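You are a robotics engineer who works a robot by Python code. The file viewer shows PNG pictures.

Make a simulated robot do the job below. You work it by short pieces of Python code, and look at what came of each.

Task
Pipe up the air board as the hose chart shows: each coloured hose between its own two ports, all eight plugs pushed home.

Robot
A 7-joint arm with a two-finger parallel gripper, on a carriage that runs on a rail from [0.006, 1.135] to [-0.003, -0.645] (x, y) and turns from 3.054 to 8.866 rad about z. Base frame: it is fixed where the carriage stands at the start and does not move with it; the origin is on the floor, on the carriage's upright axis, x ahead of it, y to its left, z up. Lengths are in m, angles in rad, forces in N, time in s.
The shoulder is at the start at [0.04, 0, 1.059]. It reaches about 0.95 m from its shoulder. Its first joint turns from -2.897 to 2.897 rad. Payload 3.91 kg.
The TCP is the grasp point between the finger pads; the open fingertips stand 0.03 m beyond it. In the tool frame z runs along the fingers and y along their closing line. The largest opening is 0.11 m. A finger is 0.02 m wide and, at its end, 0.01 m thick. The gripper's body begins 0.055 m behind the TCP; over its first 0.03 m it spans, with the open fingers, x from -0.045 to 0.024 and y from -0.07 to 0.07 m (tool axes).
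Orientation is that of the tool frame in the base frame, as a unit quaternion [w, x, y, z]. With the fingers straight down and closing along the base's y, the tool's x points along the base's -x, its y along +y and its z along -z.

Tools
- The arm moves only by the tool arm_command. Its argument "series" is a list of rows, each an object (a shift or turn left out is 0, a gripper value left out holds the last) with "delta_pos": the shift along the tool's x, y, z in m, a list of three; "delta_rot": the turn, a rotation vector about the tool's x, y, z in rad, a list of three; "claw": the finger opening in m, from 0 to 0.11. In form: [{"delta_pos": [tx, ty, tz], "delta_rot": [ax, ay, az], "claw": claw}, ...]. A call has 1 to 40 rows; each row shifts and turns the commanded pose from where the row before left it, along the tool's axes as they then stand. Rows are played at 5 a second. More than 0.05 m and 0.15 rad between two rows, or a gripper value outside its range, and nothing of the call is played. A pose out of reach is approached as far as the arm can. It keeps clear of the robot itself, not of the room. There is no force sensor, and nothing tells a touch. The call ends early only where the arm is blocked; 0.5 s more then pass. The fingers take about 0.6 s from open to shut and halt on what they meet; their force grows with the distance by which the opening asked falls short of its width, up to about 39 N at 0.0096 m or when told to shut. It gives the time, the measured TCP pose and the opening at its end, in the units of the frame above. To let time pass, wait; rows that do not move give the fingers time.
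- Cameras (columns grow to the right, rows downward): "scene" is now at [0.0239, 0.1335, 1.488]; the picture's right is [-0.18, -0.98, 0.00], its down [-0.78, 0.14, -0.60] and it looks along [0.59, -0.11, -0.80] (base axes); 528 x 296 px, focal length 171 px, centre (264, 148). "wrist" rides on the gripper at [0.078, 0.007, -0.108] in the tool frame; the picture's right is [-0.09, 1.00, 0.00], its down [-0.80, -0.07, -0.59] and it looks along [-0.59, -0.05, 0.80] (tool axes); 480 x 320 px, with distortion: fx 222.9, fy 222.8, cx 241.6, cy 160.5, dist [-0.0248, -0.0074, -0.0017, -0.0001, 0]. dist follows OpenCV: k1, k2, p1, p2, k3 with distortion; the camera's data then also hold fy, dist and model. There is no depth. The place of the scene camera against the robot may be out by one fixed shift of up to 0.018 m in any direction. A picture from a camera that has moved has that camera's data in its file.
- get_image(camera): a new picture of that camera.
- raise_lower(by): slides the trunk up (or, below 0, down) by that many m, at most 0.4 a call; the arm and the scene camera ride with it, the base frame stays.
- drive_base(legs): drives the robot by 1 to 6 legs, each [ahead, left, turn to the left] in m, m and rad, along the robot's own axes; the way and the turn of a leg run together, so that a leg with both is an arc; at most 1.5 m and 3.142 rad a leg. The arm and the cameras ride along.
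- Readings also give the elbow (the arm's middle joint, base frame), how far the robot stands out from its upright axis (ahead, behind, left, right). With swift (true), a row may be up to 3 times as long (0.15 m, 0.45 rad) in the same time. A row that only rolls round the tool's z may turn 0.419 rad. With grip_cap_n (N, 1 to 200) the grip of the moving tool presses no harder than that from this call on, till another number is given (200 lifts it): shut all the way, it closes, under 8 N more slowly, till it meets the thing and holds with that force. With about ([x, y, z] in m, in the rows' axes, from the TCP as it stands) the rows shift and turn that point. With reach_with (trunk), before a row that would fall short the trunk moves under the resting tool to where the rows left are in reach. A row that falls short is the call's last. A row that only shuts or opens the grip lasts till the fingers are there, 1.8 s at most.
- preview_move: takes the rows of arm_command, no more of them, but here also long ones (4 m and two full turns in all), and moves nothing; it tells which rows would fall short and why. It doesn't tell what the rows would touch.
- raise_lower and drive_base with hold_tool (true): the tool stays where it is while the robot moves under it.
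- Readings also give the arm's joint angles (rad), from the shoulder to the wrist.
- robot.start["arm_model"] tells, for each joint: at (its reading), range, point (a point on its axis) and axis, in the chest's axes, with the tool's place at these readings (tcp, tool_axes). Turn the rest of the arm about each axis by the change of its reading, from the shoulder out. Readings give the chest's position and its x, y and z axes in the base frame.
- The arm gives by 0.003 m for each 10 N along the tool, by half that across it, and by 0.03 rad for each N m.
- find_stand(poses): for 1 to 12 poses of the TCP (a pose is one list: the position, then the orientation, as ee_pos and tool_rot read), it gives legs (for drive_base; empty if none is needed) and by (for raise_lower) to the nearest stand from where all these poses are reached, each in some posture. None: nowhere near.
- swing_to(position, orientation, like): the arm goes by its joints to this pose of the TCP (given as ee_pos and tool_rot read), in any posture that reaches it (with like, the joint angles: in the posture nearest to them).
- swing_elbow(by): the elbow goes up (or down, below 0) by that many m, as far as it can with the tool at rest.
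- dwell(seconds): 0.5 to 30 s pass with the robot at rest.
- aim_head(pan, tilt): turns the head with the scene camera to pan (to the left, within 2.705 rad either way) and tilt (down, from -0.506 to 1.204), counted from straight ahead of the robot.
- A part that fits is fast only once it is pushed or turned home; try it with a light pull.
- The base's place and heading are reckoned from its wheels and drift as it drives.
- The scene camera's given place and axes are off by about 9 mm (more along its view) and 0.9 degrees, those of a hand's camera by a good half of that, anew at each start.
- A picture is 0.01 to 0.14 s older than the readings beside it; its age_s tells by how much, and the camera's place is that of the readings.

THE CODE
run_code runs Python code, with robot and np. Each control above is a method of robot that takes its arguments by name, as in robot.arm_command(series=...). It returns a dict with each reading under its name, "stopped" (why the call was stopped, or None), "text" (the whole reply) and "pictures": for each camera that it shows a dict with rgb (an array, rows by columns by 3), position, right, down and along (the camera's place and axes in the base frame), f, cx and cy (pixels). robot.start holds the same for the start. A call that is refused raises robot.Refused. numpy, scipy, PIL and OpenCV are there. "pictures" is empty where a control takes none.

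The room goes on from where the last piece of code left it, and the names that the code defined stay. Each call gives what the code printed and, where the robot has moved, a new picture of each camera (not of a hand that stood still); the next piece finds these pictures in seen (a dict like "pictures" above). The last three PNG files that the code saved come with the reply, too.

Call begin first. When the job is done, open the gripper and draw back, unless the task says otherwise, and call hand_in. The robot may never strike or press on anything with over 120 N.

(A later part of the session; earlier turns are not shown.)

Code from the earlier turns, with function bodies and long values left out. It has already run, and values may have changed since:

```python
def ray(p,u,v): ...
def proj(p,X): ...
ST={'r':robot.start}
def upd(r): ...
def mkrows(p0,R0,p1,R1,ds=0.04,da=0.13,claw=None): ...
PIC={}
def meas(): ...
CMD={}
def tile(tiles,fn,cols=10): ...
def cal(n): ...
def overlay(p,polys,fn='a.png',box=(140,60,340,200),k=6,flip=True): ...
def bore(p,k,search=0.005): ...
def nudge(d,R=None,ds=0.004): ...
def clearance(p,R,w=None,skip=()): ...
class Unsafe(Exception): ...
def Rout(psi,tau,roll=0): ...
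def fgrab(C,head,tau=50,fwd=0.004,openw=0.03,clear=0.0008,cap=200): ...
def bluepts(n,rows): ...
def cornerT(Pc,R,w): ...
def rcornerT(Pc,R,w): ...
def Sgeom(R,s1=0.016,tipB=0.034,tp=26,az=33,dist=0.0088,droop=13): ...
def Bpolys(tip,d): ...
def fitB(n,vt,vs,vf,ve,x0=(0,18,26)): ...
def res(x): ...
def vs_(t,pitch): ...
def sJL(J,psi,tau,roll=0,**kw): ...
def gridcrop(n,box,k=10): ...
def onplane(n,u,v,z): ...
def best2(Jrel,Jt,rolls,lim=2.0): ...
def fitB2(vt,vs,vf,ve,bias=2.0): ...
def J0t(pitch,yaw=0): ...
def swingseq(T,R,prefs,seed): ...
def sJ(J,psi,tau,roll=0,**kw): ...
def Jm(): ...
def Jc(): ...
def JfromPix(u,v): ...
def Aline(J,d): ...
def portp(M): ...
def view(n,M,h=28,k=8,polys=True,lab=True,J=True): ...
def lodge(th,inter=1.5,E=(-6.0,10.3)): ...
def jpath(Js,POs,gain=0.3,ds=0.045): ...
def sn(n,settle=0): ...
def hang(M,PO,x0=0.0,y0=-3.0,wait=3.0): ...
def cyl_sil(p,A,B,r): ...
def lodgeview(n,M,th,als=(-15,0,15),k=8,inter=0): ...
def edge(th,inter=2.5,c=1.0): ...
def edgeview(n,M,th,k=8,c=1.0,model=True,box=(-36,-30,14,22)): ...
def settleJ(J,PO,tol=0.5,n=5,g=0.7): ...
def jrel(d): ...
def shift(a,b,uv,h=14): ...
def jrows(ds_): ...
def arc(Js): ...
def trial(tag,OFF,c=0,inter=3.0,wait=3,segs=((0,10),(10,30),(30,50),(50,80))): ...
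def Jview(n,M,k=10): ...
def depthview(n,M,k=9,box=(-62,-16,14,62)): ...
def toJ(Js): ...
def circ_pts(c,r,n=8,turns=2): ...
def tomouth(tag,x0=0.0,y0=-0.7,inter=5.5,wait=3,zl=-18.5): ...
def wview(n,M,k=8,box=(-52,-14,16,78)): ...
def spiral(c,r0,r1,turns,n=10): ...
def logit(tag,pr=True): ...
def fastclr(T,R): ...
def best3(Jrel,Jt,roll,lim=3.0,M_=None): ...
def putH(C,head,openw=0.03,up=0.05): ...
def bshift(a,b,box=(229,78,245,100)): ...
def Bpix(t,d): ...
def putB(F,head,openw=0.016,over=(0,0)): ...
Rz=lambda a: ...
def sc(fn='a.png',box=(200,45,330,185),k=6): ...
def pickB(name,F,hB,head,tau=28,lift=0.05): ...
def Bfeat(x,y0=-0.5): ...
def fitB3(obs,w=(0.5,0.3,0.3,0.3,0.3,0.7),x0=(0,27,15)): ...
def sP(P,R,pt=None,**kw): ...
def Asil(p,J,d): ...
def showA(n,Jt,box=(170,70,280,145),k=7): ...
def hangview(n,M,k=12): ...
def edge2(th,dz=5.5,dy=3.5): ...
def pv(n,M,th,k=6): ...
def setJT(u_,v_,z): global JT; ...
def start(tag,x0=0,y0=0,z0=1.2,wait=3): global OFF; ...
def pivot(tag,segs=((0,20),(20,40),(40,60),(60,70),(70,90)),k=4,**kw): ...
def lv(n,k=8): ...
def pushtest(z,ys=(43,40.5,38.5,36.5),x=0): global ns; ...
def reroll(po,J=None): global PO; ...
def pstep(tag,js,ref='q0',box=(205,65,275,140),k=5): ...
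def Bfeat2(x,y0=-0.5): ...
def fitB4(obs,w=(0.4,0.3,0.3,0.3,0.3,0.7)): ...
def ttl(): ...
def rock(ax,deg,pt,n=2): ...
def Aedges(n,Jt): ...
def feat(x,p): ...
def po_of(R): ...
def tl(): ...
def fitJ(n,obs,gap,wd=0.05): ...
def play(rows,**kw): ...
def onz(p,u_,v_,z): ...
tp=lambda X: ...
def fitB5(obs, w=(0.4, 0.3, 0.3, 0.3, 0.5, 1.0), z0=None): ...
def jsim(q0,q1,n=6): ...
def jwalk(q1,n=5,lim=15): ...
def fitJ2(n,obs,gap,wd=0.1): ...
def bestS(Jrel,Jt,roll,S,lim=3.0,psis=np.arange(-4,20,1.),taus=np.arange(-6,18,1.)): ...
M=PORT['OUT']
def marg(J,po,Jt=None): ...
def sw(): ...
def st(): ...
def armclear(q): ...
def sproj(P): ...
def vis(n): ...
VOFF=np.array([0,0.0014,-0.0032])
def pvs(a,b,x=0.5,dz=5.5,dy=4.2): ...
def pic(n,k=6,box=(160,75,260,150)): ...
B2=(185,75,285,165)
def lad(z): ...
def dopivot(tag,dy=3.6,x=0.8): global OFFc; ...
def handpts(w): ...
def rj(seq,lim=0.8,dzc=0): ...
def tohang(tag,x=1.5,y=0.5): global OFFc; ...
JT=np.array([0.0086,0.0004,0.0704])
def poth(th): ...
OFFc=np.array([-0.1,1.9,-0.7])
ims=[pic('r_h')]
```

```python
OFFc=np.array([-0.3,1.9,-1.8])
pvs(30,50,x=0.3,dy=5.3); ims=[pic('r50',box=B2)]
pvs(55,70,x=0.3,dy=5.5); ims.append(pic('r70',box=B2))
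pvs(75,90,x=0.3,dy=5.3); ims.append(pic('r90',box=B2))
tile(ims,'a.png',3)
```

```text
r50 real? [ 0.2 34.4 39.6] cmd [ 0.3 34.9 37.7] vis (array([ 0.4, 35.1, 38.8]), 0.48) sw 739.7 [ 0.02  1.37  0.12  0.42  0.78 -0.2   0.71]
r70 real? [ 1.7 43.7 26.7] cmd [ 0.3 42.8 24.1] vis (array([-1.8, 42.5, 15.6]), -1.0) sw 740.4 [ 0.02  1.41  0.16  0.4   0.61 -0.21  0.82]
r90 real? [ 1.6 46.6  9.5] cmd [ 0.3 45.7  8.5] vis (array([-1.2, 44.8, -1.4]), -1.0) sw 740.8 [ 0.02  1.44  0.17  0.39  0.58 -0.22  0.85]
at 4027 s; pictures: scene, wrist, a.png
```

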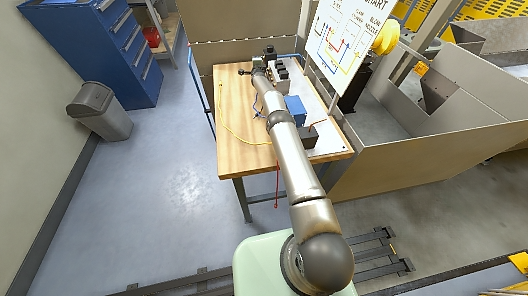

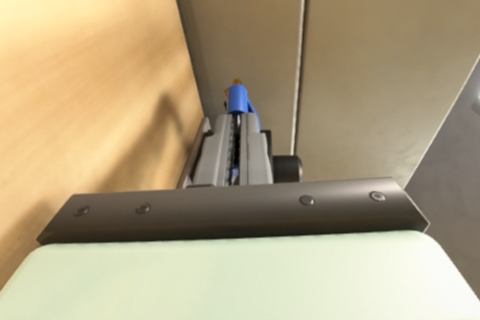

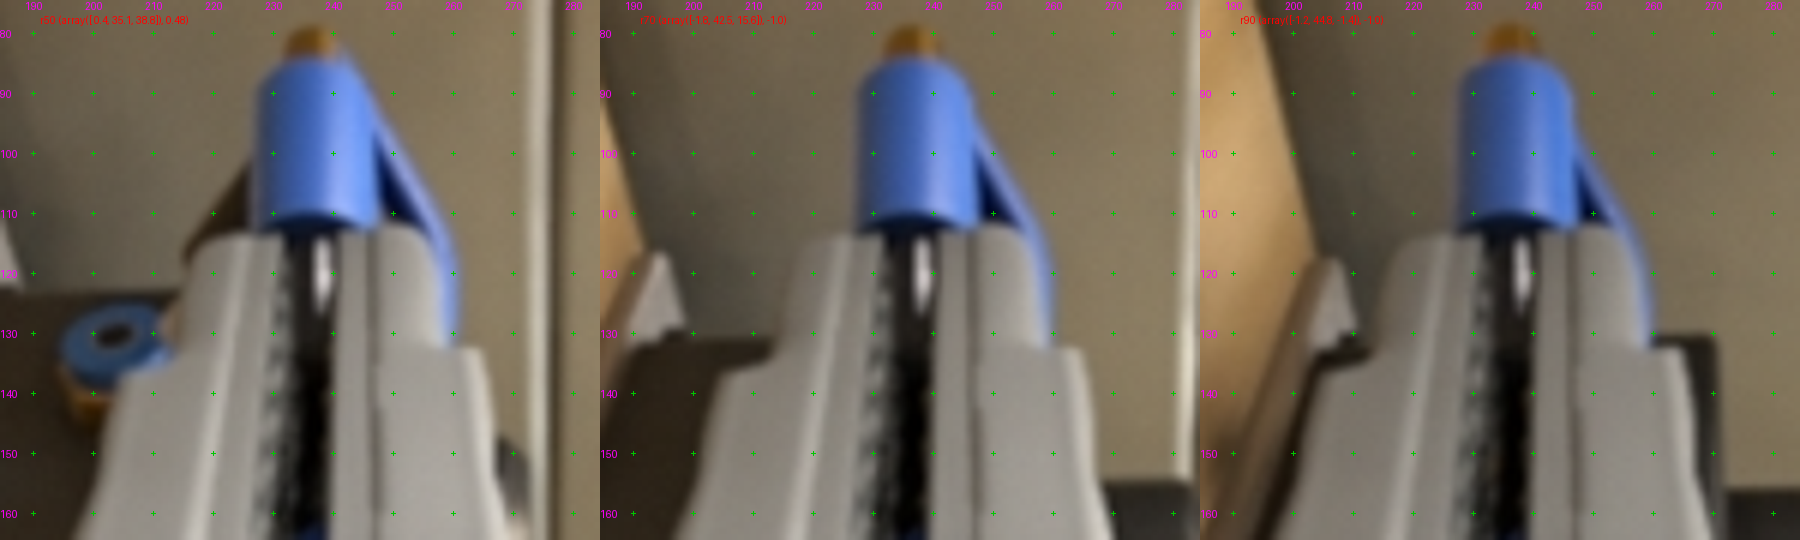

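```python
def lad(z): return (6.5,float(np.interp(z,[-16,-4,8],[10.8,6.9,4])),-90)
yl=44.4
rj([((0.3,yl,8),lad(8))]); ims=[pic('l0',box=B2)]
rj([((0.3,yl,z),lad(z)) for z in (6,4,2,0)]); ims.append(pic('l1',box=B2))
rj([((0.3,yl,z),lad(z)) for z in (-1.5,-3,-4.5,-6)]); ims.append(pic('l2',box=B2))
tile(ims,'a.png',3)
```

```text
l0 real? [ 1.3 45.1  8.4] cmd [ 0.3 44.4  8. ] vis (array([-1.4, 43.2, -2.4]), -1.0) sw 740.5 [ 0.02  1.43  0.17  0.4   0.57 -0.23  0.86]
l1 real? [ 1.1 44.7  0.8] cmd [ 0.3 44.4 -0. ] vis (array([-1.6, 42.8, -9.9]), -1.0) sw 741.3 [ 0.02  1.44  0.14  0.37  0.69 -0.2   0.76]
l2 real? [ 0.7 45.3 -3. ] cmd [ 0.3 44.4 -6. ] vis (array([ -1.9,  43.4, -13.8]), -1.0) sw 741.2 [ 0.01  1.44  0.11  0.37  0.8  -0.17  0.68]
at 4029 s; pictures: scene, wrist, a.png
```

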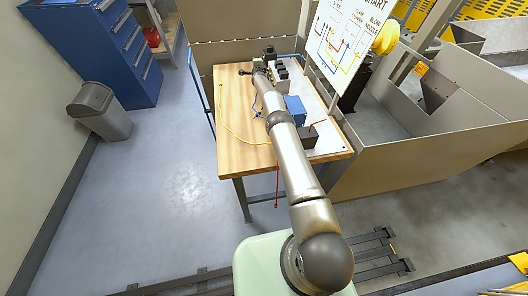

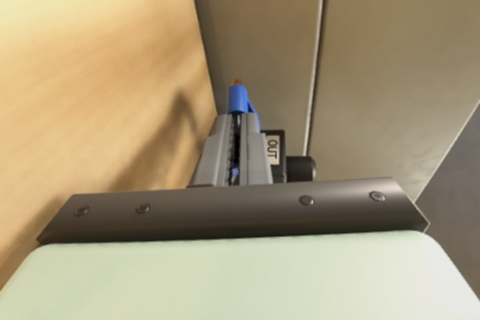

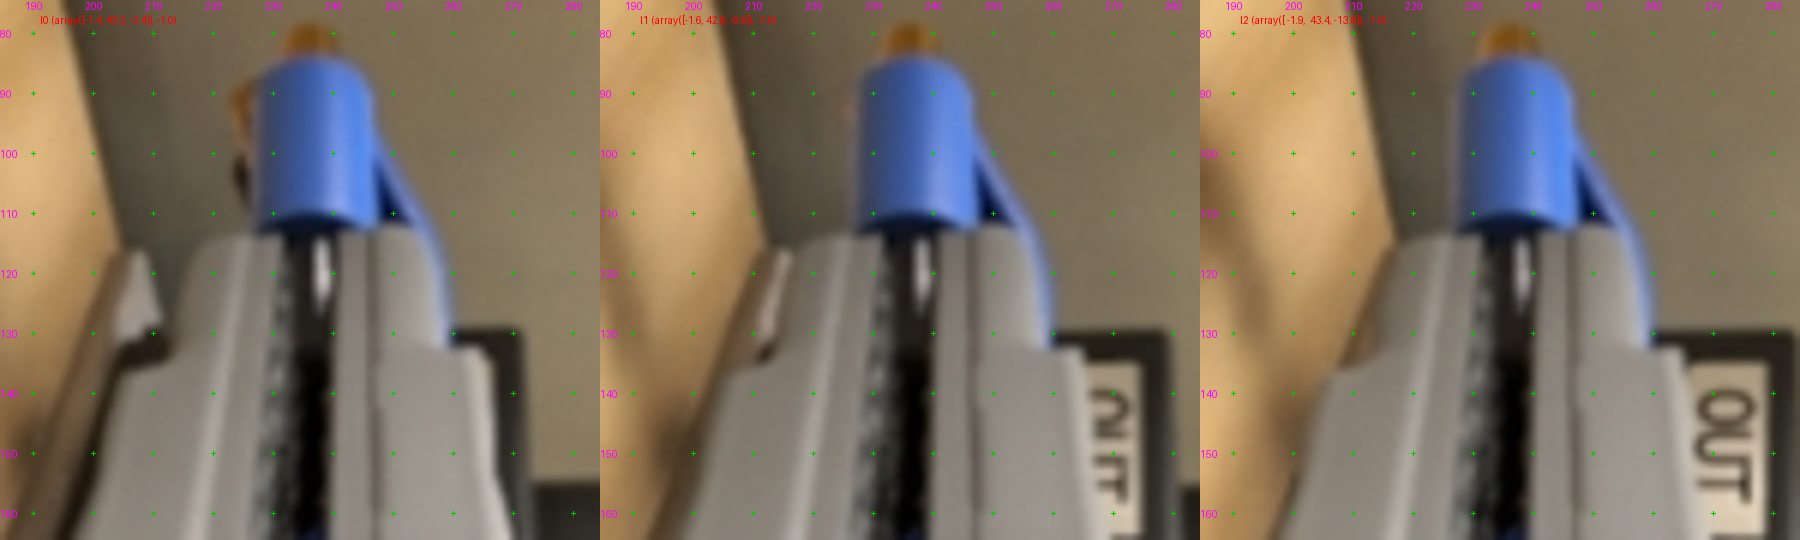

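```python
for n in ('r70','r90','l0','l1','l2'):
    p=cal(n); print(n,po_of(p['Rt']),((p['t']+p['Rt']@JT-M-VOFF)*1000).round(1),np.round(PIC[n]['chest'],4),clearance(p['t']-VOFF,p['Rt'])[:3])
print(lad(0),lad(-6)); print(armclear(np.array(ST['r']['joint angles'])))
for z,tau in ((-9,10),(-12,11.5),(-15,13),(-18,14.5)): print(z,tau,marg((0,44.5,z),(6.5,tau,-90)),marg((0,44.5,z),(5.5,tau,-90)),marg((0,44.5,z),(6.5,tau-1.5,-90)))
sc('a.png',box=(215,45,325,175),k=8)
```

```text
r70 [  6.5   4.4 -89.8] [ 1.7 43.7 26.6] [-0.0001 -0.0592  0.9159] [(3.3, 'body', 'cSUPPLY'), (9.1, 'body', 'cGRIP'), (18.5, 'body', 'valve')]
r90 [  6.4   4.6 -89.9] [ 1.6 46.6  9.4] [ 0.0001 -0.0592  0.9158] [(5.4, 'body', 'cSUPPLY'), (10.3, 'body', 'cGRIP'), (13.5, 'body', 'bench')]
l0 [  6.6   4.5 -89.8] [ 1.3 45.   8.4] [ 0.     -0.0593  0.9158] [(4.3, 'body', 'cSUPPLY'), (9.3, 'body', 'cGRIP'), (12.4, 'body', 'bench')]
l1 [  6.6   6.1 -89.7] [ 1.1 44.7  0.8] [-0.0002 -0.0594  0.9159] [(3.8, 'body', 'cSUPPLY'), (8.2, 'body', 'bench'), (8.7, 'body', 'cGRIP')]
l2 [  6.4   7.6 -89.8] [ 0.7 45.2 -3.1] [-0.0002 -0.0594  0.9159] [(3.9, 'body', 'cSUPPLY'), (7.8, 'body', 'bench'), (8.6, 'body', 'cGRIP')]
(6.5, 5.933333333333334, -90) (6.5, 7.550000000000001, -90)
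[('upper', 74, 'pINLET'), ('fore', 66, 'pFRONT'), ('fore2', 52, 'pFRONT'), ('wr', 61, 'cGRIP')]
-9 10 (1.9, 3.3) (2.2, 1.1) (2.8, 3.3)
-12 11.5 (0.7, 3.3) (1.1, 1.0) (1.8, 3.2)
-15 13 (-0.7, 3.2) (-0.3, 1.0) (0.6, 3.2)
-18 14.5 (-2.3, 3.2) (-2.0, 0.9) (-0.8, 3.1)
at 4029 s; pictures: a.png
```

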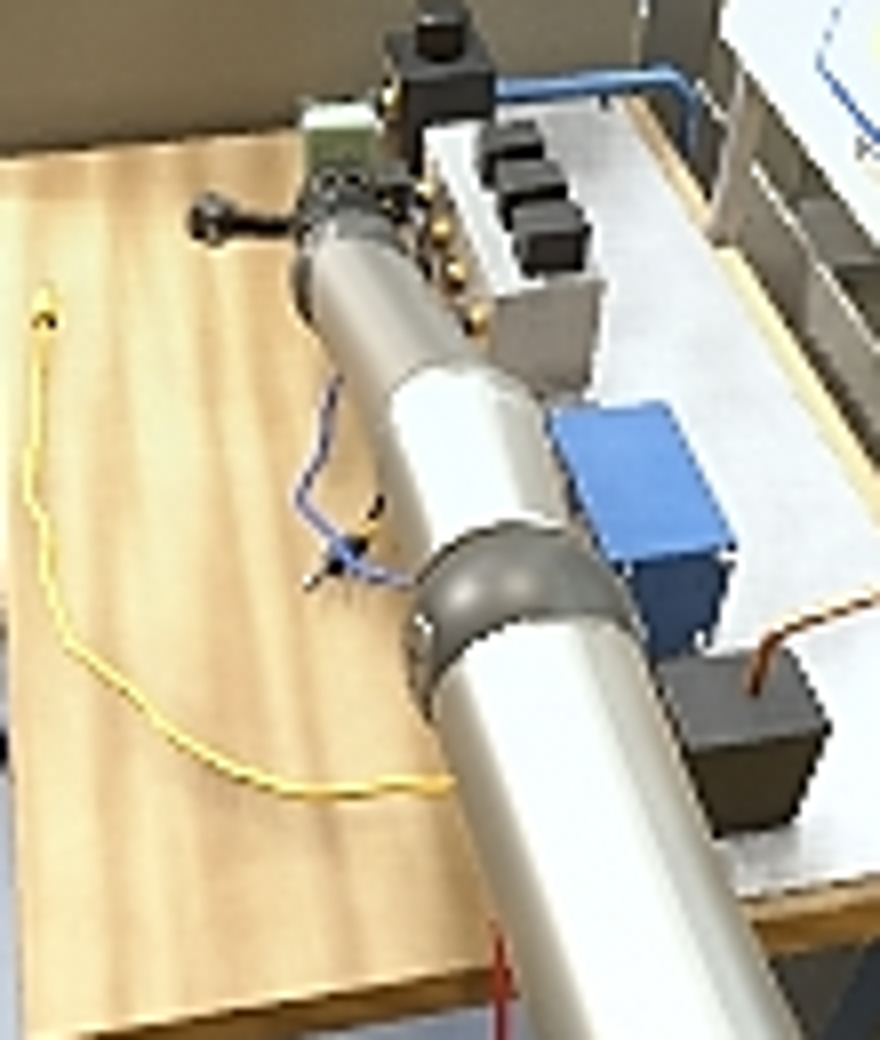

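```python
def lad(z): return (6.5,float(np.interp(z,[-15,-12,-9,-6,0,8],[13.2,11.8,10.3,8.8,6.2,4])),-90)
rj([((0.3,yl,z),lad(z)) for z in (-6,-7.5,-9)]); ims=[pic('l3',box=B2)]
rj([((0.3,yl,z),lad(z)) for z in (-10.5,-12)]); ims.append(pic('l4',box=B2))
rj([((0.3,yl,z),lad(z)) for z in (-13.5,-15)]); ims.append(pic('l5',box=B2))
tile(ims,'a.png',3)
```

```text
l3 real? [ 0.5 46.7 -8.5] cmd [ 0.3 44.4 -9. ] vis (array([ -2.4,  44.9, -19.3]), -1.0) sw 743.6 [ 0.01  1.5   0.18  0.26  1.42 -0.14  0.  ]
l4 real? [-0.9 45.7 -7.5] cmd [  0.3  44.4 -12. ] vis (array([ -3.9,  44. , -18.4]), -1.0) sw 743.9 [ 0.02  1.52  0.34  0.2   1.62 -0.17 -0.36]
l5 real? [ -0.8  44.7 -12.7] cmd [  0.3  44.4 -15. ] vis (array([ -3.8,  43. , -23.6]), -1.0) sw 743.9 [ 0.03  1.51  0.36  0.22  1.64 -0.18 -0.4 ]
at 4032 s; pictures: scene, wrist, a.png
```

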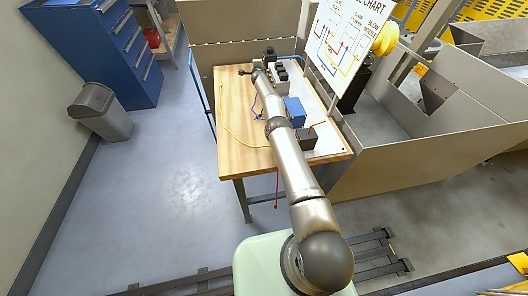

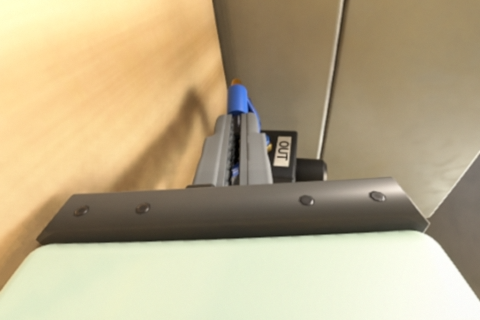

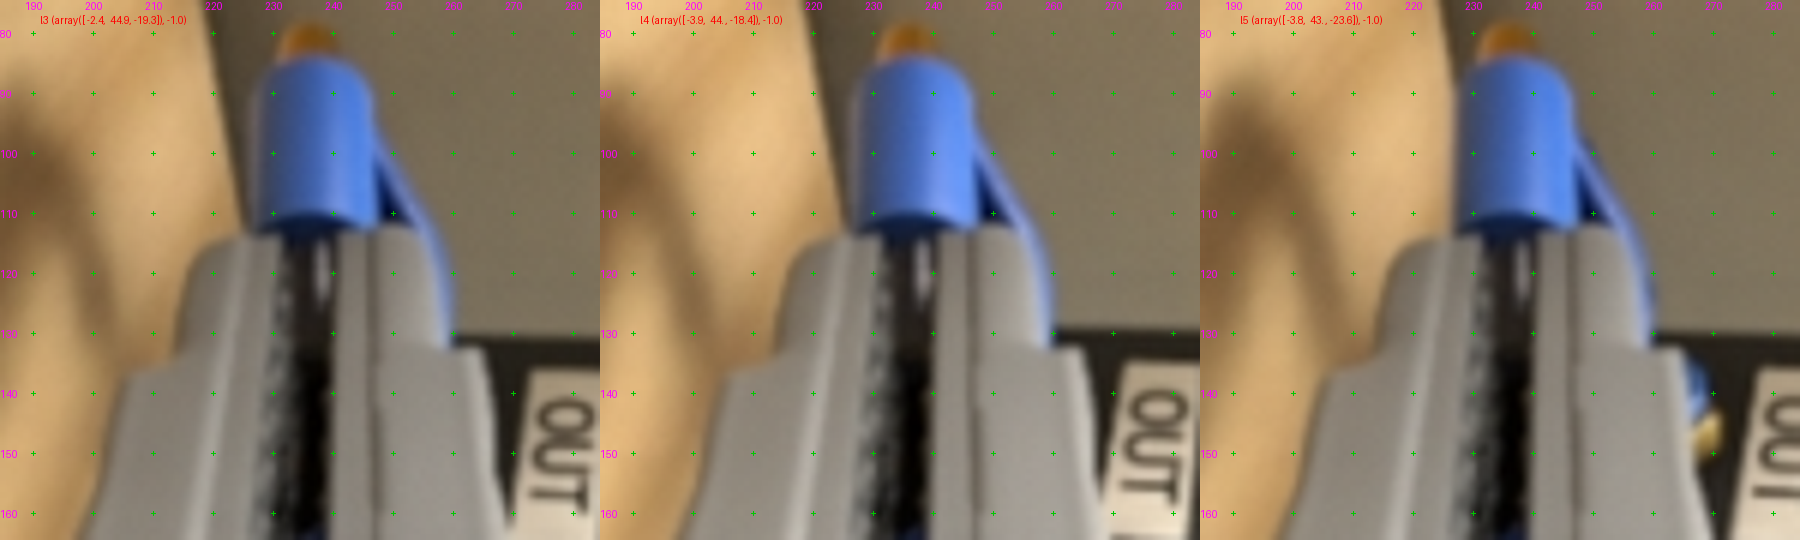

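```python
upd(robot.dwell(seconds=1))
rj([((0.3,44.0,z),lad(z)) for z in (-12,-9,-6,-3,0,2)]); ims=[pic('m0',box=B2)]
print([(r_,marg((0,44,2),po+(r_,))) for r_,po in ((-80,(6.5,7)),(-70,(6,8)),(-60,(5.5,8)),(-50,(5,9)),(-45,(5,9.5)))])
rj([((0.3,44.0,2),po) for po in ((6.5,7,-80),(6,8,-70),(5.5,8.5,-60),(5,9.3,-50))]); ims.append(pic('m1',box=(205,75,305,165)))
tile(ims,'a.png',2); depthview('m1',M+VOFF,k=10,box=(-55,-45,20,25)).save('b.png')
```

```text
m0 real? [-0.1 45.4  4. ] cmd [ 0.3 44.   2. ] vis (array([-2.8, 43.6, -6.7]), -1.0) sw 739.7 [ 0.03  1.43  0.2   0.42  0.54 -0.23  0.86]
[(-80, (3.8, 3.6)), (-70, (3.8, 2.3)), (-60, (4.0, 0.3)), (-50, (3.8, -2.8)), (-45, (3.5, -2.1))]
Traceback (most recent call last):
  File "code517", line 4, in <module>
    rj([((0.3,44.0,2),po) for po in ((6.5,7,-80),(6,8,-70),(5.5,8.5,-60),(5,9.3,-50))]); ims.append(pic('m1',box=(205,75,305,165)))
    ~~^^^^^^^^^^^^^^^^^^^^^^^^^^^^^^^^^^^^^^^^^^^^^^^^^^^^^^^^^^^^^^^^^^^^^^^^^^^^^^^^^
  File "code510", line 6, in rj
    if c[0]<lim: raise Unsafe(str((J,po,c)))
                 ^^^^^^^^^^^^^^^^^^^^^^^^^^^
Unsafe: ((0.3, 44.0, 2), (5, 9.3, -50), (-2.1, 'body', 'cSUPPLY'))
at 4035 s; pictures: scene, wrist
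```

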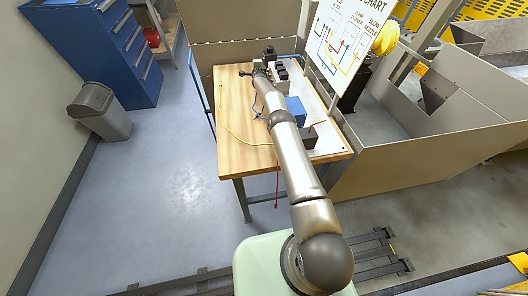

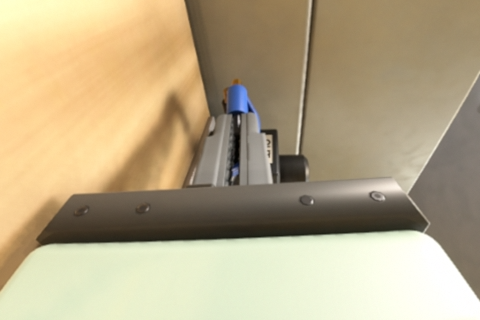

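```python
for r_ in (-60,-50,-40):
    c=sorted([(marg((0,45,2),(psi,tau,r_)),psi,tau) for psi in range(5,12) for tau in range(6,14)],key=lambda x:-x[0][0]); print(r_,[x for x in c if x[0][1]>2.5][:2])
gridcrop('m0',B2,8).save('a.png')
```

```text
-60 [((3.7, 2.7), 7, 7), ((3.4, 2.7), 7, 8)]
-50 [((3.1, 4.2), 8, 7), ((2.8, 4.2), 8, 8)]
-40 [((4.2, 2.7), 6, 6), ((4.0, 3.3), 6, 7)]
at 4035 s; pictures: a.png
```

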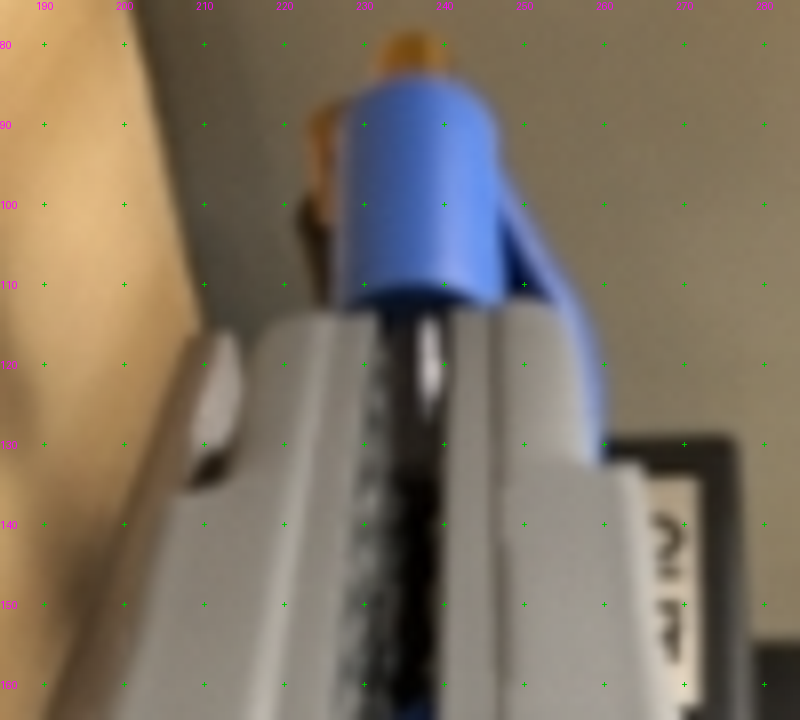

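```python
rj([((0.3,43.8,2),po) for po in ((7,7,-80),(7.3,8,-70),(7.8,8.3,-60),(8,8,-50),(7.5,8,-42))]); im=pic('m1',box=(215,75,305,155),k=11); im.save('a.png')
depthview('m1',M+VOFF,k=14,box=(-35,-30,20,25)).save('b.png')
```

```text
m1 real? [ 0.3 45.4  4. ] cmd [ 0.3 43.8  2. ] vis (array([-0.7, 45.4,  2. ]), 0.81) sw 741.5 [ 0.06  1.46  0.46  0.36  0.76 -0.25  1.22]
at 4040 s; pictures: scene, wrist, a.png, b.png
```

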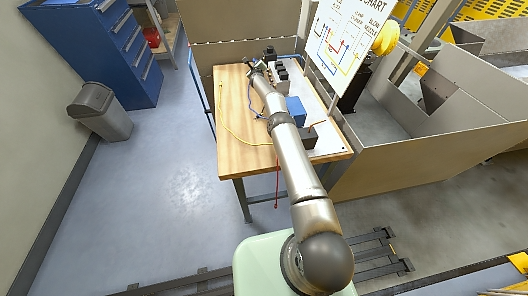

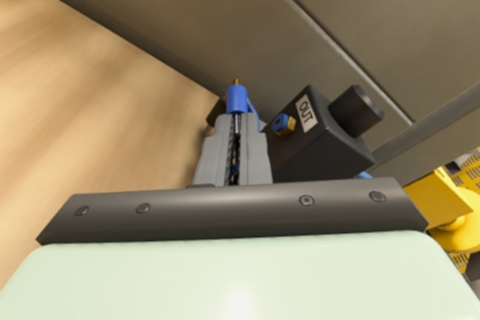

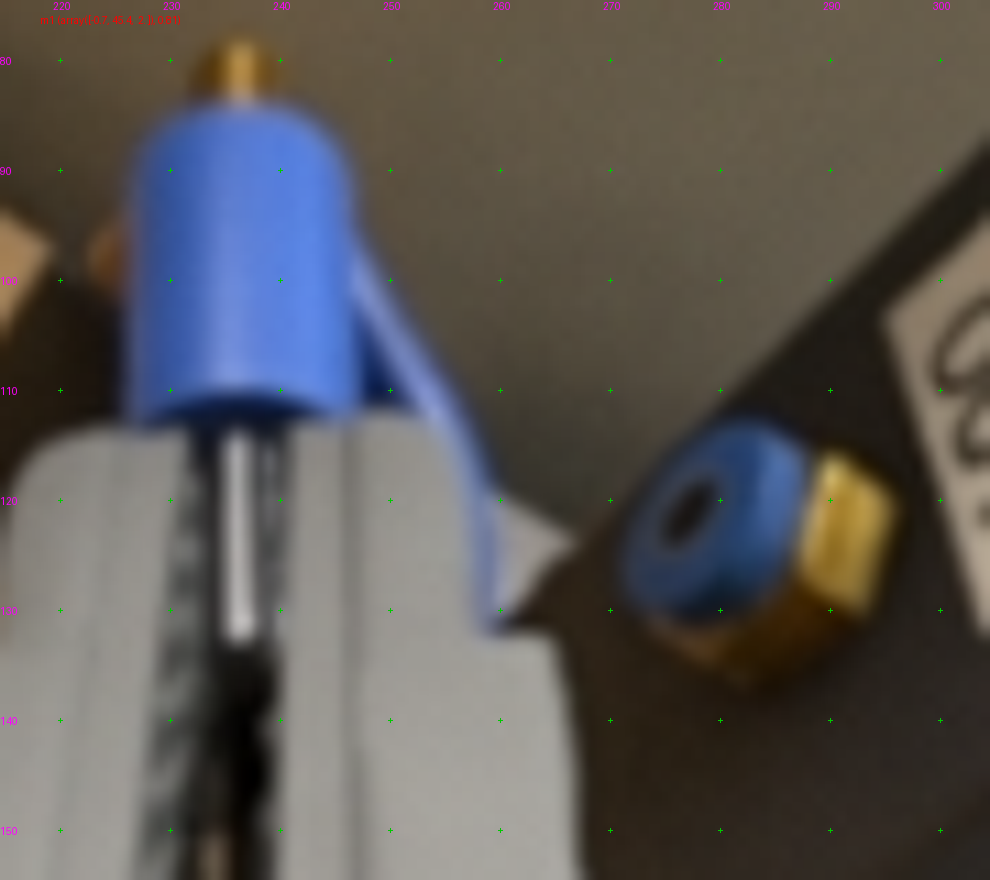

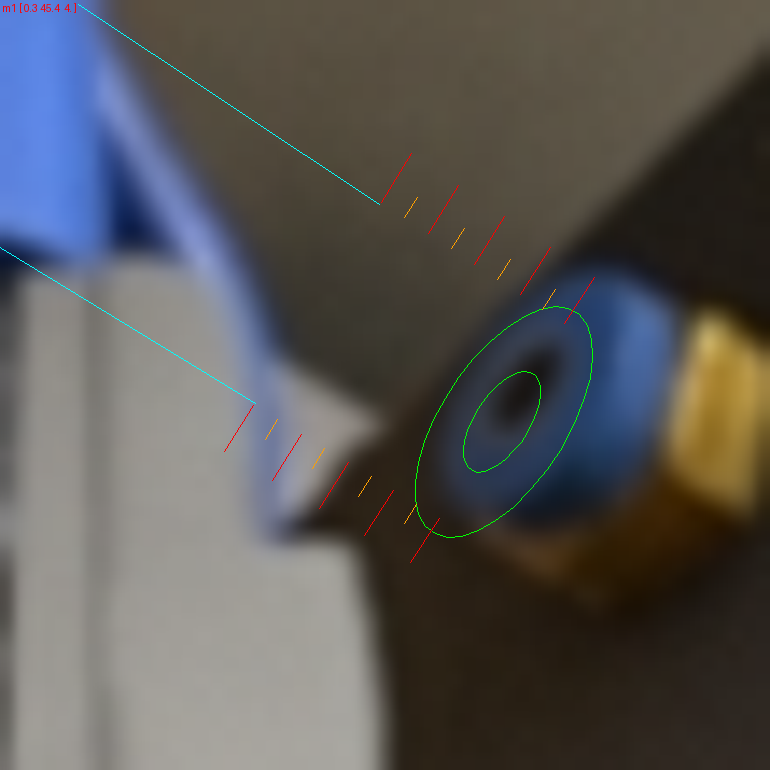

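```python
rj([((-2,50,14),(7.5,8,-45)),((-4,50,22),(7.5,7,-70)),((-6,45,45),(8.5,6.5,-85)),((-5,25,62),poth(0)),((-2,12,59),poth(0)),((1,8,57),poth(0))],lim=0.3); upd(robot.dwell(seconds=5))
ims=[pic('t0',k=10,box=(160,88,220,128))]
rj([((1,4,56.5),poth(0)),((1,0.8,56.5),poth(0))],lim=0.3); upd(robot.dwell(seconds=2)); ims.append(pic('t1',k=10,box=(160,88,220,128)))
tile(ims,'a.png',2)
def mouthX(n):
    p=cal(n); X,s_=bore(p,'OUT',0.007); o,r_=ray(p,*proj(p,X)[0]); Mv=M+VOFF; return p,o+r_*((Mv-o)@r_)/(r_@r_)
p,X=mouthX('t1'); pl=portp(X)[:2]+[(np.array([X+[dx/1000,0.003,0.004],X+[dx/1000,0.003,0.02]]),(255,0,0) if dx==0 else (255,255,0)) for dx in (-4,0,4)]
overlay(p,pl,'b.png',box=(162,92,208,122),k=26,flip=False);
```

```text
t0 real? [ 0.1 10.  57.2] cmd [ 1.  8. 57.] vis (array([-0.7,  9.4, 56.5]), 0.85) sw 742.3 [ 0.04  1.38  0.16  0.34  1.34 -0.19  0.24]
t1 real? [ 0.5  2.8 57.8] cmd [ 1.   0.8 56.5] vis (array([ 0. ,  2.8, 57.1]), 0.37) sw 742.6 [ 0.05  1.38  0.18  0.32  1.37 -0.18  0.19]
at 4053 s; pictures: scene, wrist, a.png, b.png
```

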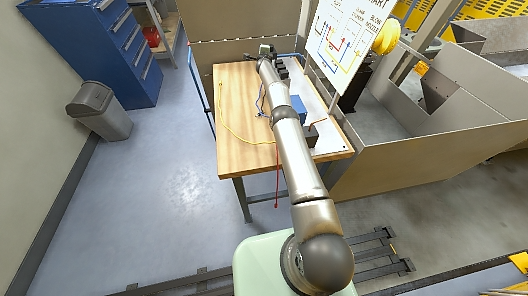

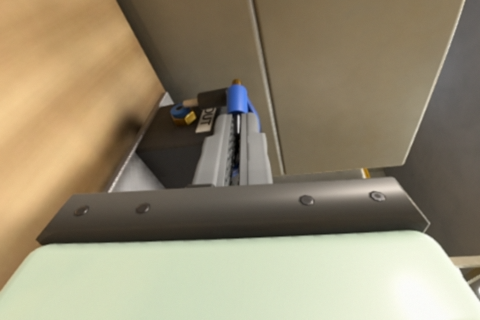

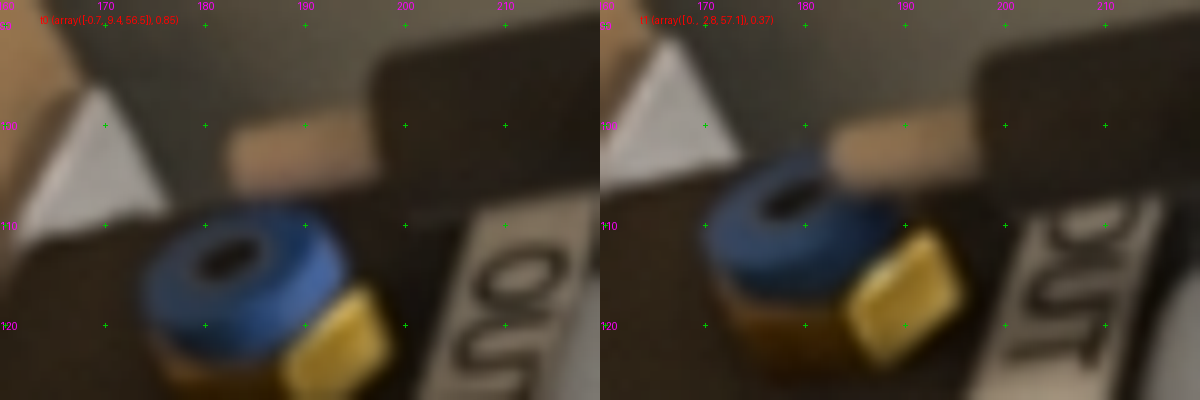

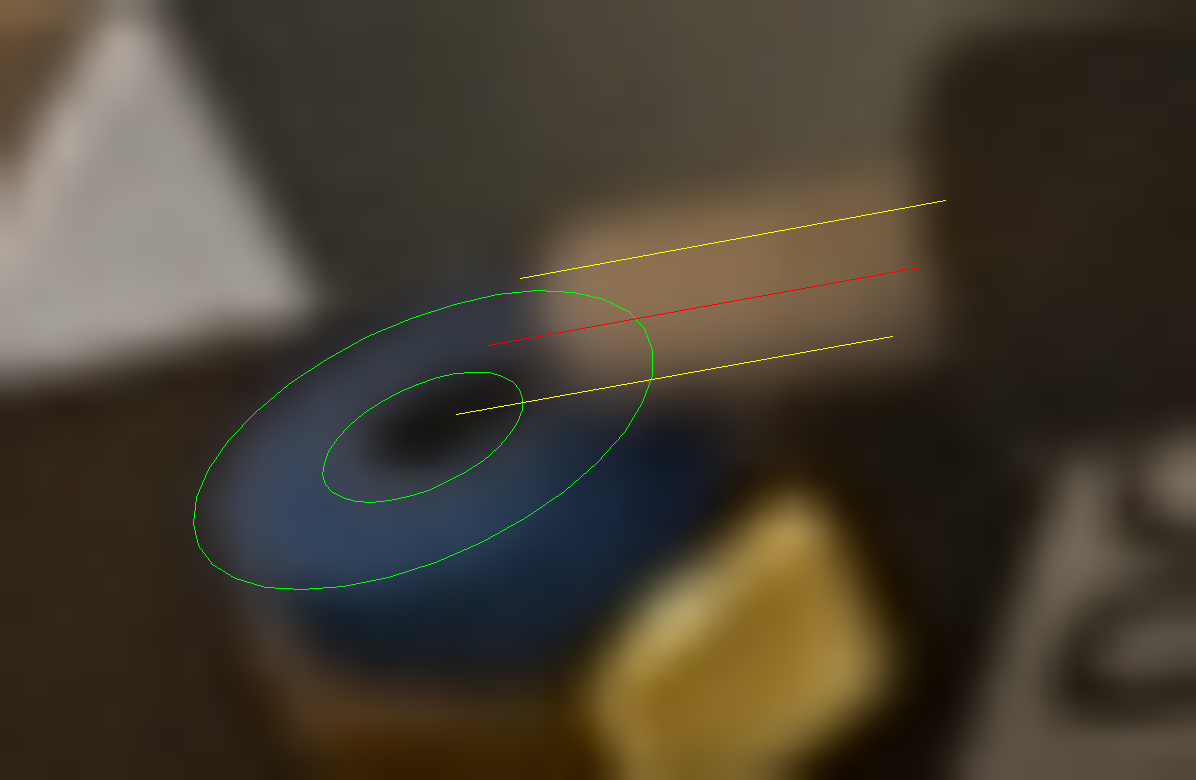

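```python
nudge([0,-0.0026,-0.0003]); upd(robot.dwell(seconds=2)); im=pic('t2',k=10,box=(160,88,220,128)); print(po_of(meas()[1]))
gridcrop('t2',(162,92,208,122),26).save('b.png')
```

```text
t2 real? [-0.2 -0.9 56.1] cmd [ 1.  -1.8 56.2] vis (array([-5.3, -1.1, 46.6]), 0.68) sw 742.1 [ 0.05  1.37  0.16  0.34  1.33 -0.18  0.25]
[ 10.5   7.1 -81.8]
at 4056 s; pictures: scene, wrist, b.png
```

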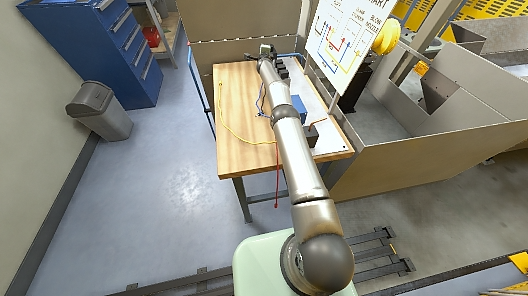

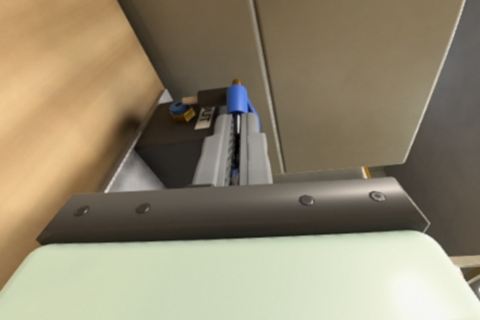

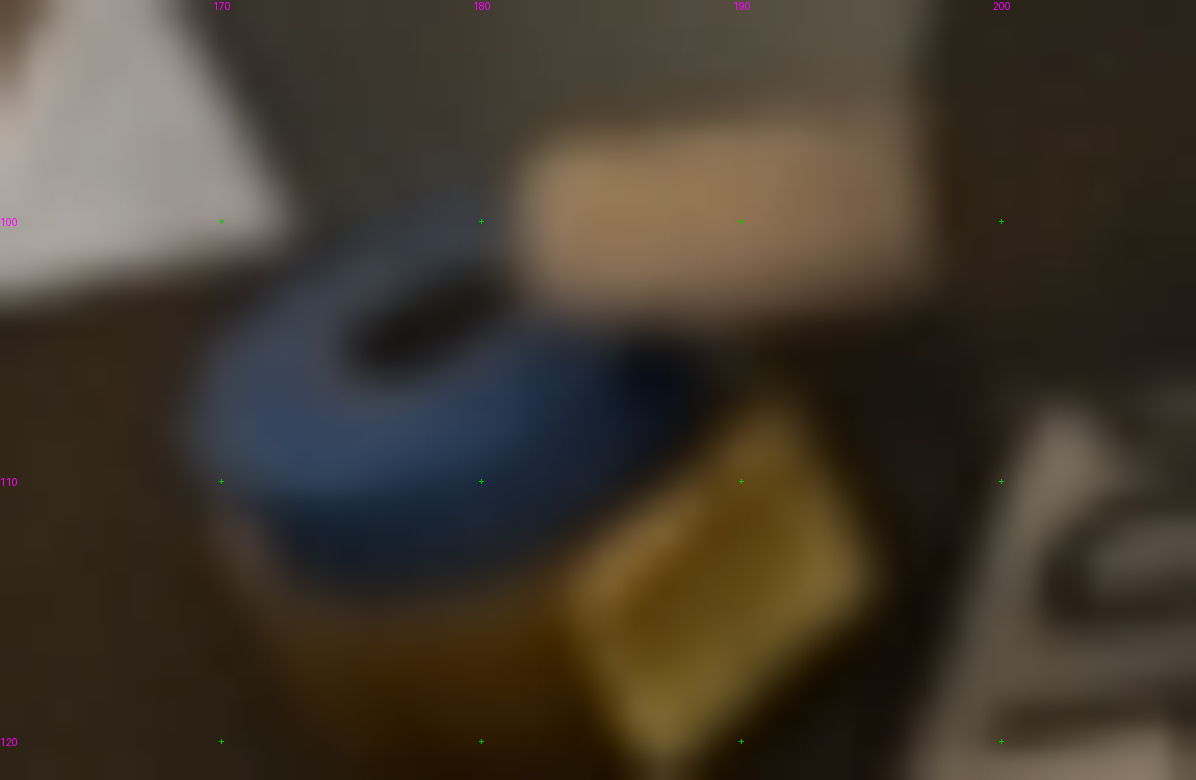

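```python
rj([((1,5,58),poth(0)),((1.5,5,64),poth(0)),((2.2,1.5,63.5),poth(0)),((2.2,-1.0,62),poth(0))],lim=0.3); upd(robot.dwell(seconds=5)); sn('u0'); print(vis('u0'),sw(),po_of(meas()[1]))
p,X=mouthX('u0'); tile(hangview('u0',X,k=12),'a.png',2)
```

```text
(array([ 0.6,  0.4, 61.8]), 0.85) 743.2 [ 10.5   7.1 -81.8]
at 4063 s; pictures: scene, wrist, a.png
```

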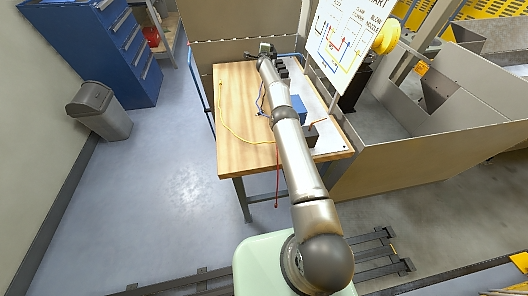

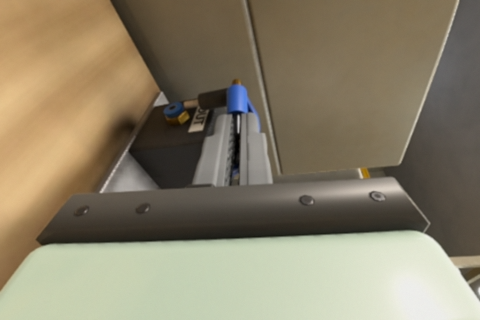

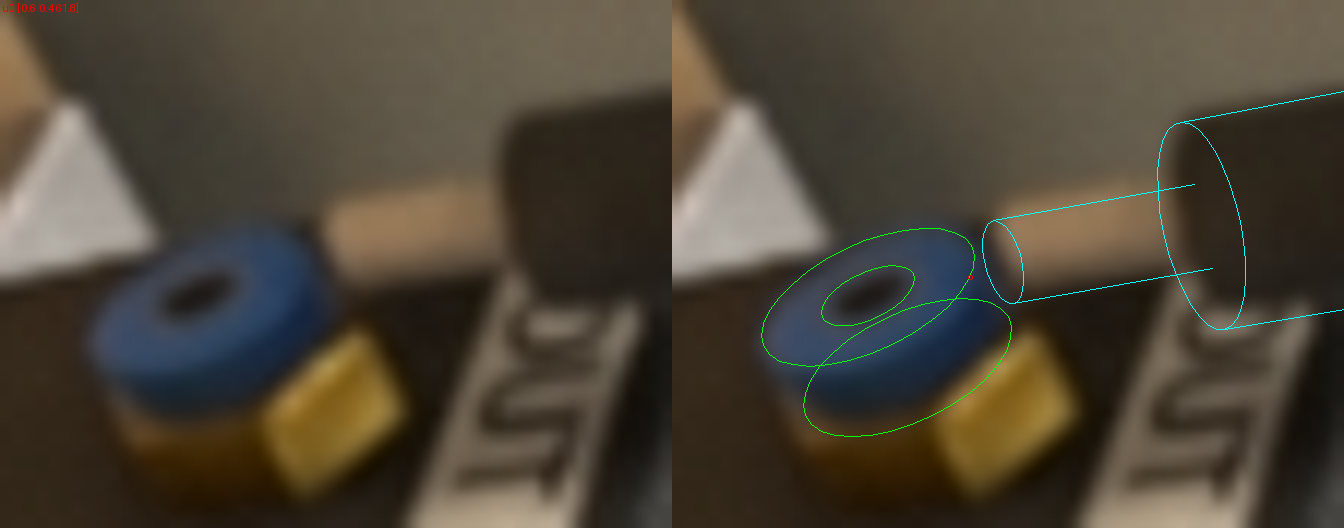

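```python
nudge([0.0003,-0.0015,0.0003]); upd(robot.dwell(seconds=4)); sn('u1'); print(vis('u1'),sw(),po_of(meas()[1]),((Jc()-M)*1000-OFFc).round(1))
p,X=mouthX('u1'); tile(hangview('u1',X,k=12),'a.png',2)
```

```text
(array([ 0.1, -1.2, 62.5]), 0.85) 743.8 [ 10.4   7.1 -81.7] [ 2.5 -2.5 62.3]
at 4068 s; pictures: scene, wrist, a.png
```

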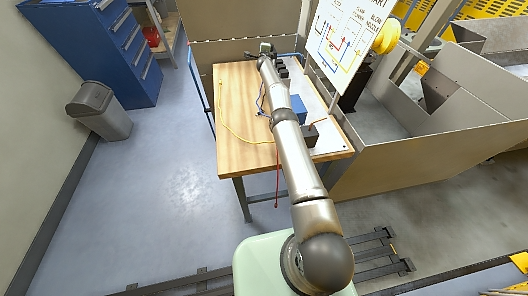

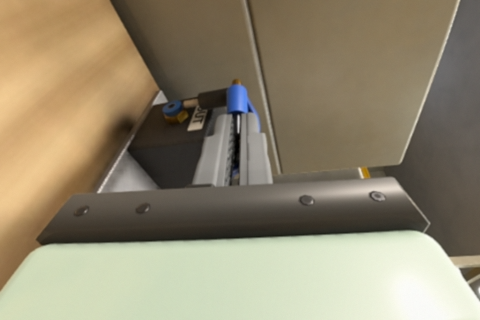

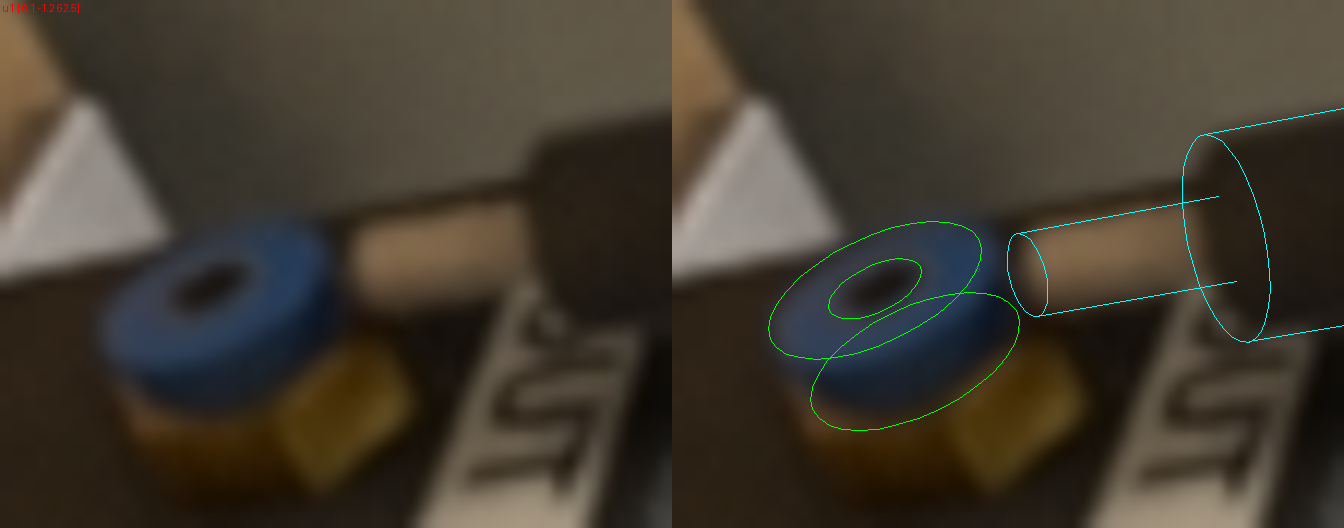

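```python
def fullpivot(tag,y0):
    global OFFc
    OFFc=np.array([-0.3,1.9,-0.7])
    rj([((2.5,y0,59),poth(0)),((2.5,y0+0.3,55.3),poth(0))],lim=-1.5); ims=[pic(tag+'00',k=5)]
    pvs(5,10,x=2,dz=5); OFFc=np.array([-0.3,1.9,-1.8]); pvs(15,25,x=1.5,dy=4.8); ims.append(pic(tag+'25',k=5))
    pvs(30,50,x=1.0,dy=5.3); ims.append(pic(tag+'50',k=5,box=(185,75,285,150)))
    pvs(55,90,x=1.0,dy=6.0); ims.append(pic(tag+'90',k=5,box=(185,75,285,150))); return ims
def cyc(tag,yb,zb,y0=44.6,zt=3):
    rj([((1,y0,z),lad(z)) for z in (2,-1,-4,-6,-8,-10)]+[((1,(y0+yb)/2,(zb-10)/2),lad((zb-10)/2)),((1,yb,zb),lad(zb))]); upd(robot.dwell(seconds=0.5)); ims=[pic(tag+'a',k=5,box=(185,75,285,150))]
    rj([((1,y0-0.4,zb+2),lad(zb+2))]+[((1,y0-0.6,z),lad(z)) for z in (-9,-6,-3,0,zt)]); ims.append(pic(tag+'b',k=5,box=(185,75,285,150))); return ims
ims=fullpivot('v',-1.5); ims+=cyc('v1',45.8,-16); tile(ims,'a.png',3)
```

```text
v00 real? [ 1.2 -1.  58.2] cmd [ 2.5 -1.2 55.3] vis (array([ 0.5, -0.8, 56.8]), 0.85) sw 743.4 [ 0.05  1.41  0.19  0.28  1.45 -0.18  0.1 ]
v25 real? [ 0.5 19.9 52.1] cmd [ 1.5 19.2 49.7] vis (array([-0.8, 19.9, 49.7]), 0.88) sw 740.4 [ 0.01  1.36  0.02  0.4   1.04 -0.17  0.63]
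v50 real? [ 0.  35.3 39.9] cmd [ 1.  34.9 37.7] vis (array([-0.3, 35.4, 38.8]), 0.53) sw 738.6 [ 0.02  1.36  0.08  0.44  0.67 -0.21  0.85]
v90 real? [ 0.9 45.4 10.7] cmd [ 1.  45.5  8.5] vis (array([-1.8, 43.6, -0.1]), -1.0) sw 739.8 [ 0.02  1.43  0.13  0.42  0.5  -0.25  0.97]
STOPPED: stopped in row 8: the arm was blocked; the commanded pose is now the measured one
PLAY: time_s: 4082.4
ee_pos: [0.9815, -0.0624, 0.8563]
tool_rot: [0.47, 0.579, 0.516, 0.422]
grip_width: 0.0052
joint angles: [0.0, 1.443, 0.216, 0.274, 1.728, -0.176, -0.34]
elbow: [0.4236, -0.0537, 0.9117]
joints allow a turn about the tool's z of: [3.665, -2.793]
trunk travel left (down, up): [-0.346, 0.244]
robot x, y, heading: [-0.0004, -0.0595, -0.0]
stands out: [1.015, 0.209, 1.405, 0.796]
chest 
Traceback (most recent call last):
  File "code524", line 11, in <module>
    ims=fullpivot('v',-1.5); ims+=cyc('v1',45.8,-16); tile(ims,'a.png',3)
                                  ~~~^^^^^^^^^^^^^^^
  File "code524", line 9, in cyc
    rj([((1,y0,z),lad(z)) for z in (2,-1,-4,-6,-8,-10)]+[((1,(y0+yb)/2,(zb-10)/2),lad((zb-10)/2)),((1,yb,zb),lad(zb))]); upd(robot.dwell(seconds=0.5)); ims=[pic(tag+'a',k=5,box=(185,75,285,150))]
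    ~~^^^^^^^^^^^^^^^^^^^^^^^^^^^^^^^^^^^^^^^^^^^^^^^^^^^^^^^^^^^^^^^^^^^^^^^^^^^^^^^^^^^^^^^^^^^^^^^^^^^^^^^^^^^^^^^^^
  File "code510", line 9, in rj
    if not play(rows): raise Unsafe('stopped')
                       ^^^^^^^^^^^^^^^^^^^^^^^
Unsafe: stopped
at 4083 s; pictures: scene, wrist
```

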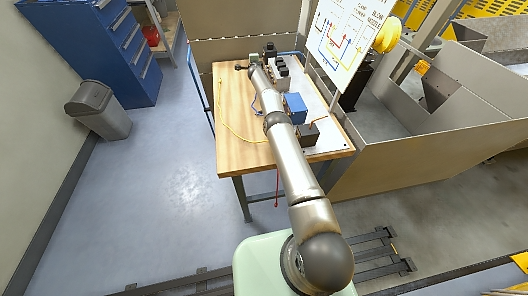

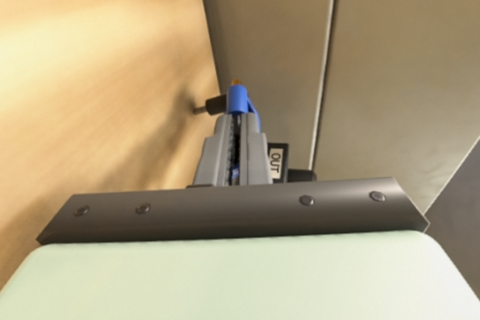

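```python
print(ST['r']['text']); st(); print(armclear(np.array(ST['r']['joint angles'])),clearance(*meas())[:3])
tile(ims,'a.png',2); sc('b.png',box=(215,45,335,185),k=8)
```

```text
time_s: 4082.4
ee_pos: [0.9815, -0.0624, 0.8563]
tool_rot: [0.47, 0.579, 0.516, 0.422]
grip_width: 0.0052
joint angles: [0.0, 1.443, 0.216, 0.274, 1.728, -0.176, -0.34]
elbow: [0.4236, -0.0537, 0.9117]
joints allow a turn about the tool's z of: [3.665, -2.793]
trunk travel left (down, up): [-0.346, 0.244]
robot x, y, heading: [-0.0004, -0.0595, -0.0]
stands out: [1.015, 0.209, 1.405, 0.796]
chest position: [-0.0009, -0.0586, 0.901]
chest axes: [[1.0, -0.0034, 0.0], [0.0034, 1.0, 0.0], [0.0, 0.0, 1.0]]
head pan, tilt: [-0.213, 0.946]
stopped in row 8: the arm was blocked; the commanded pose is now the measured one
J [-0.5 62.6 -6.9] cmd [-0.5 62.6 -6.9] po [  6.4  11.6 -89.7] q [ 0.    1.44  0.22  0.27  1.73 -0.18 -0.34] sw 743.5 [-0.0009 -0.0586  0.901 ]
[('upper', 63, 'pINLET'), ('fore', 73, 'pFRONT'), ('fore2', 61, 'pFRONT'), ('wr', 79, 'cGRIP')] [(13.4, 'body', 'bench'), (21.2, 'body', 'cSUPPLY'), (25.7, 'body', 'cGRIP')]
at 4083 s; pictures: a.png, b.png
```

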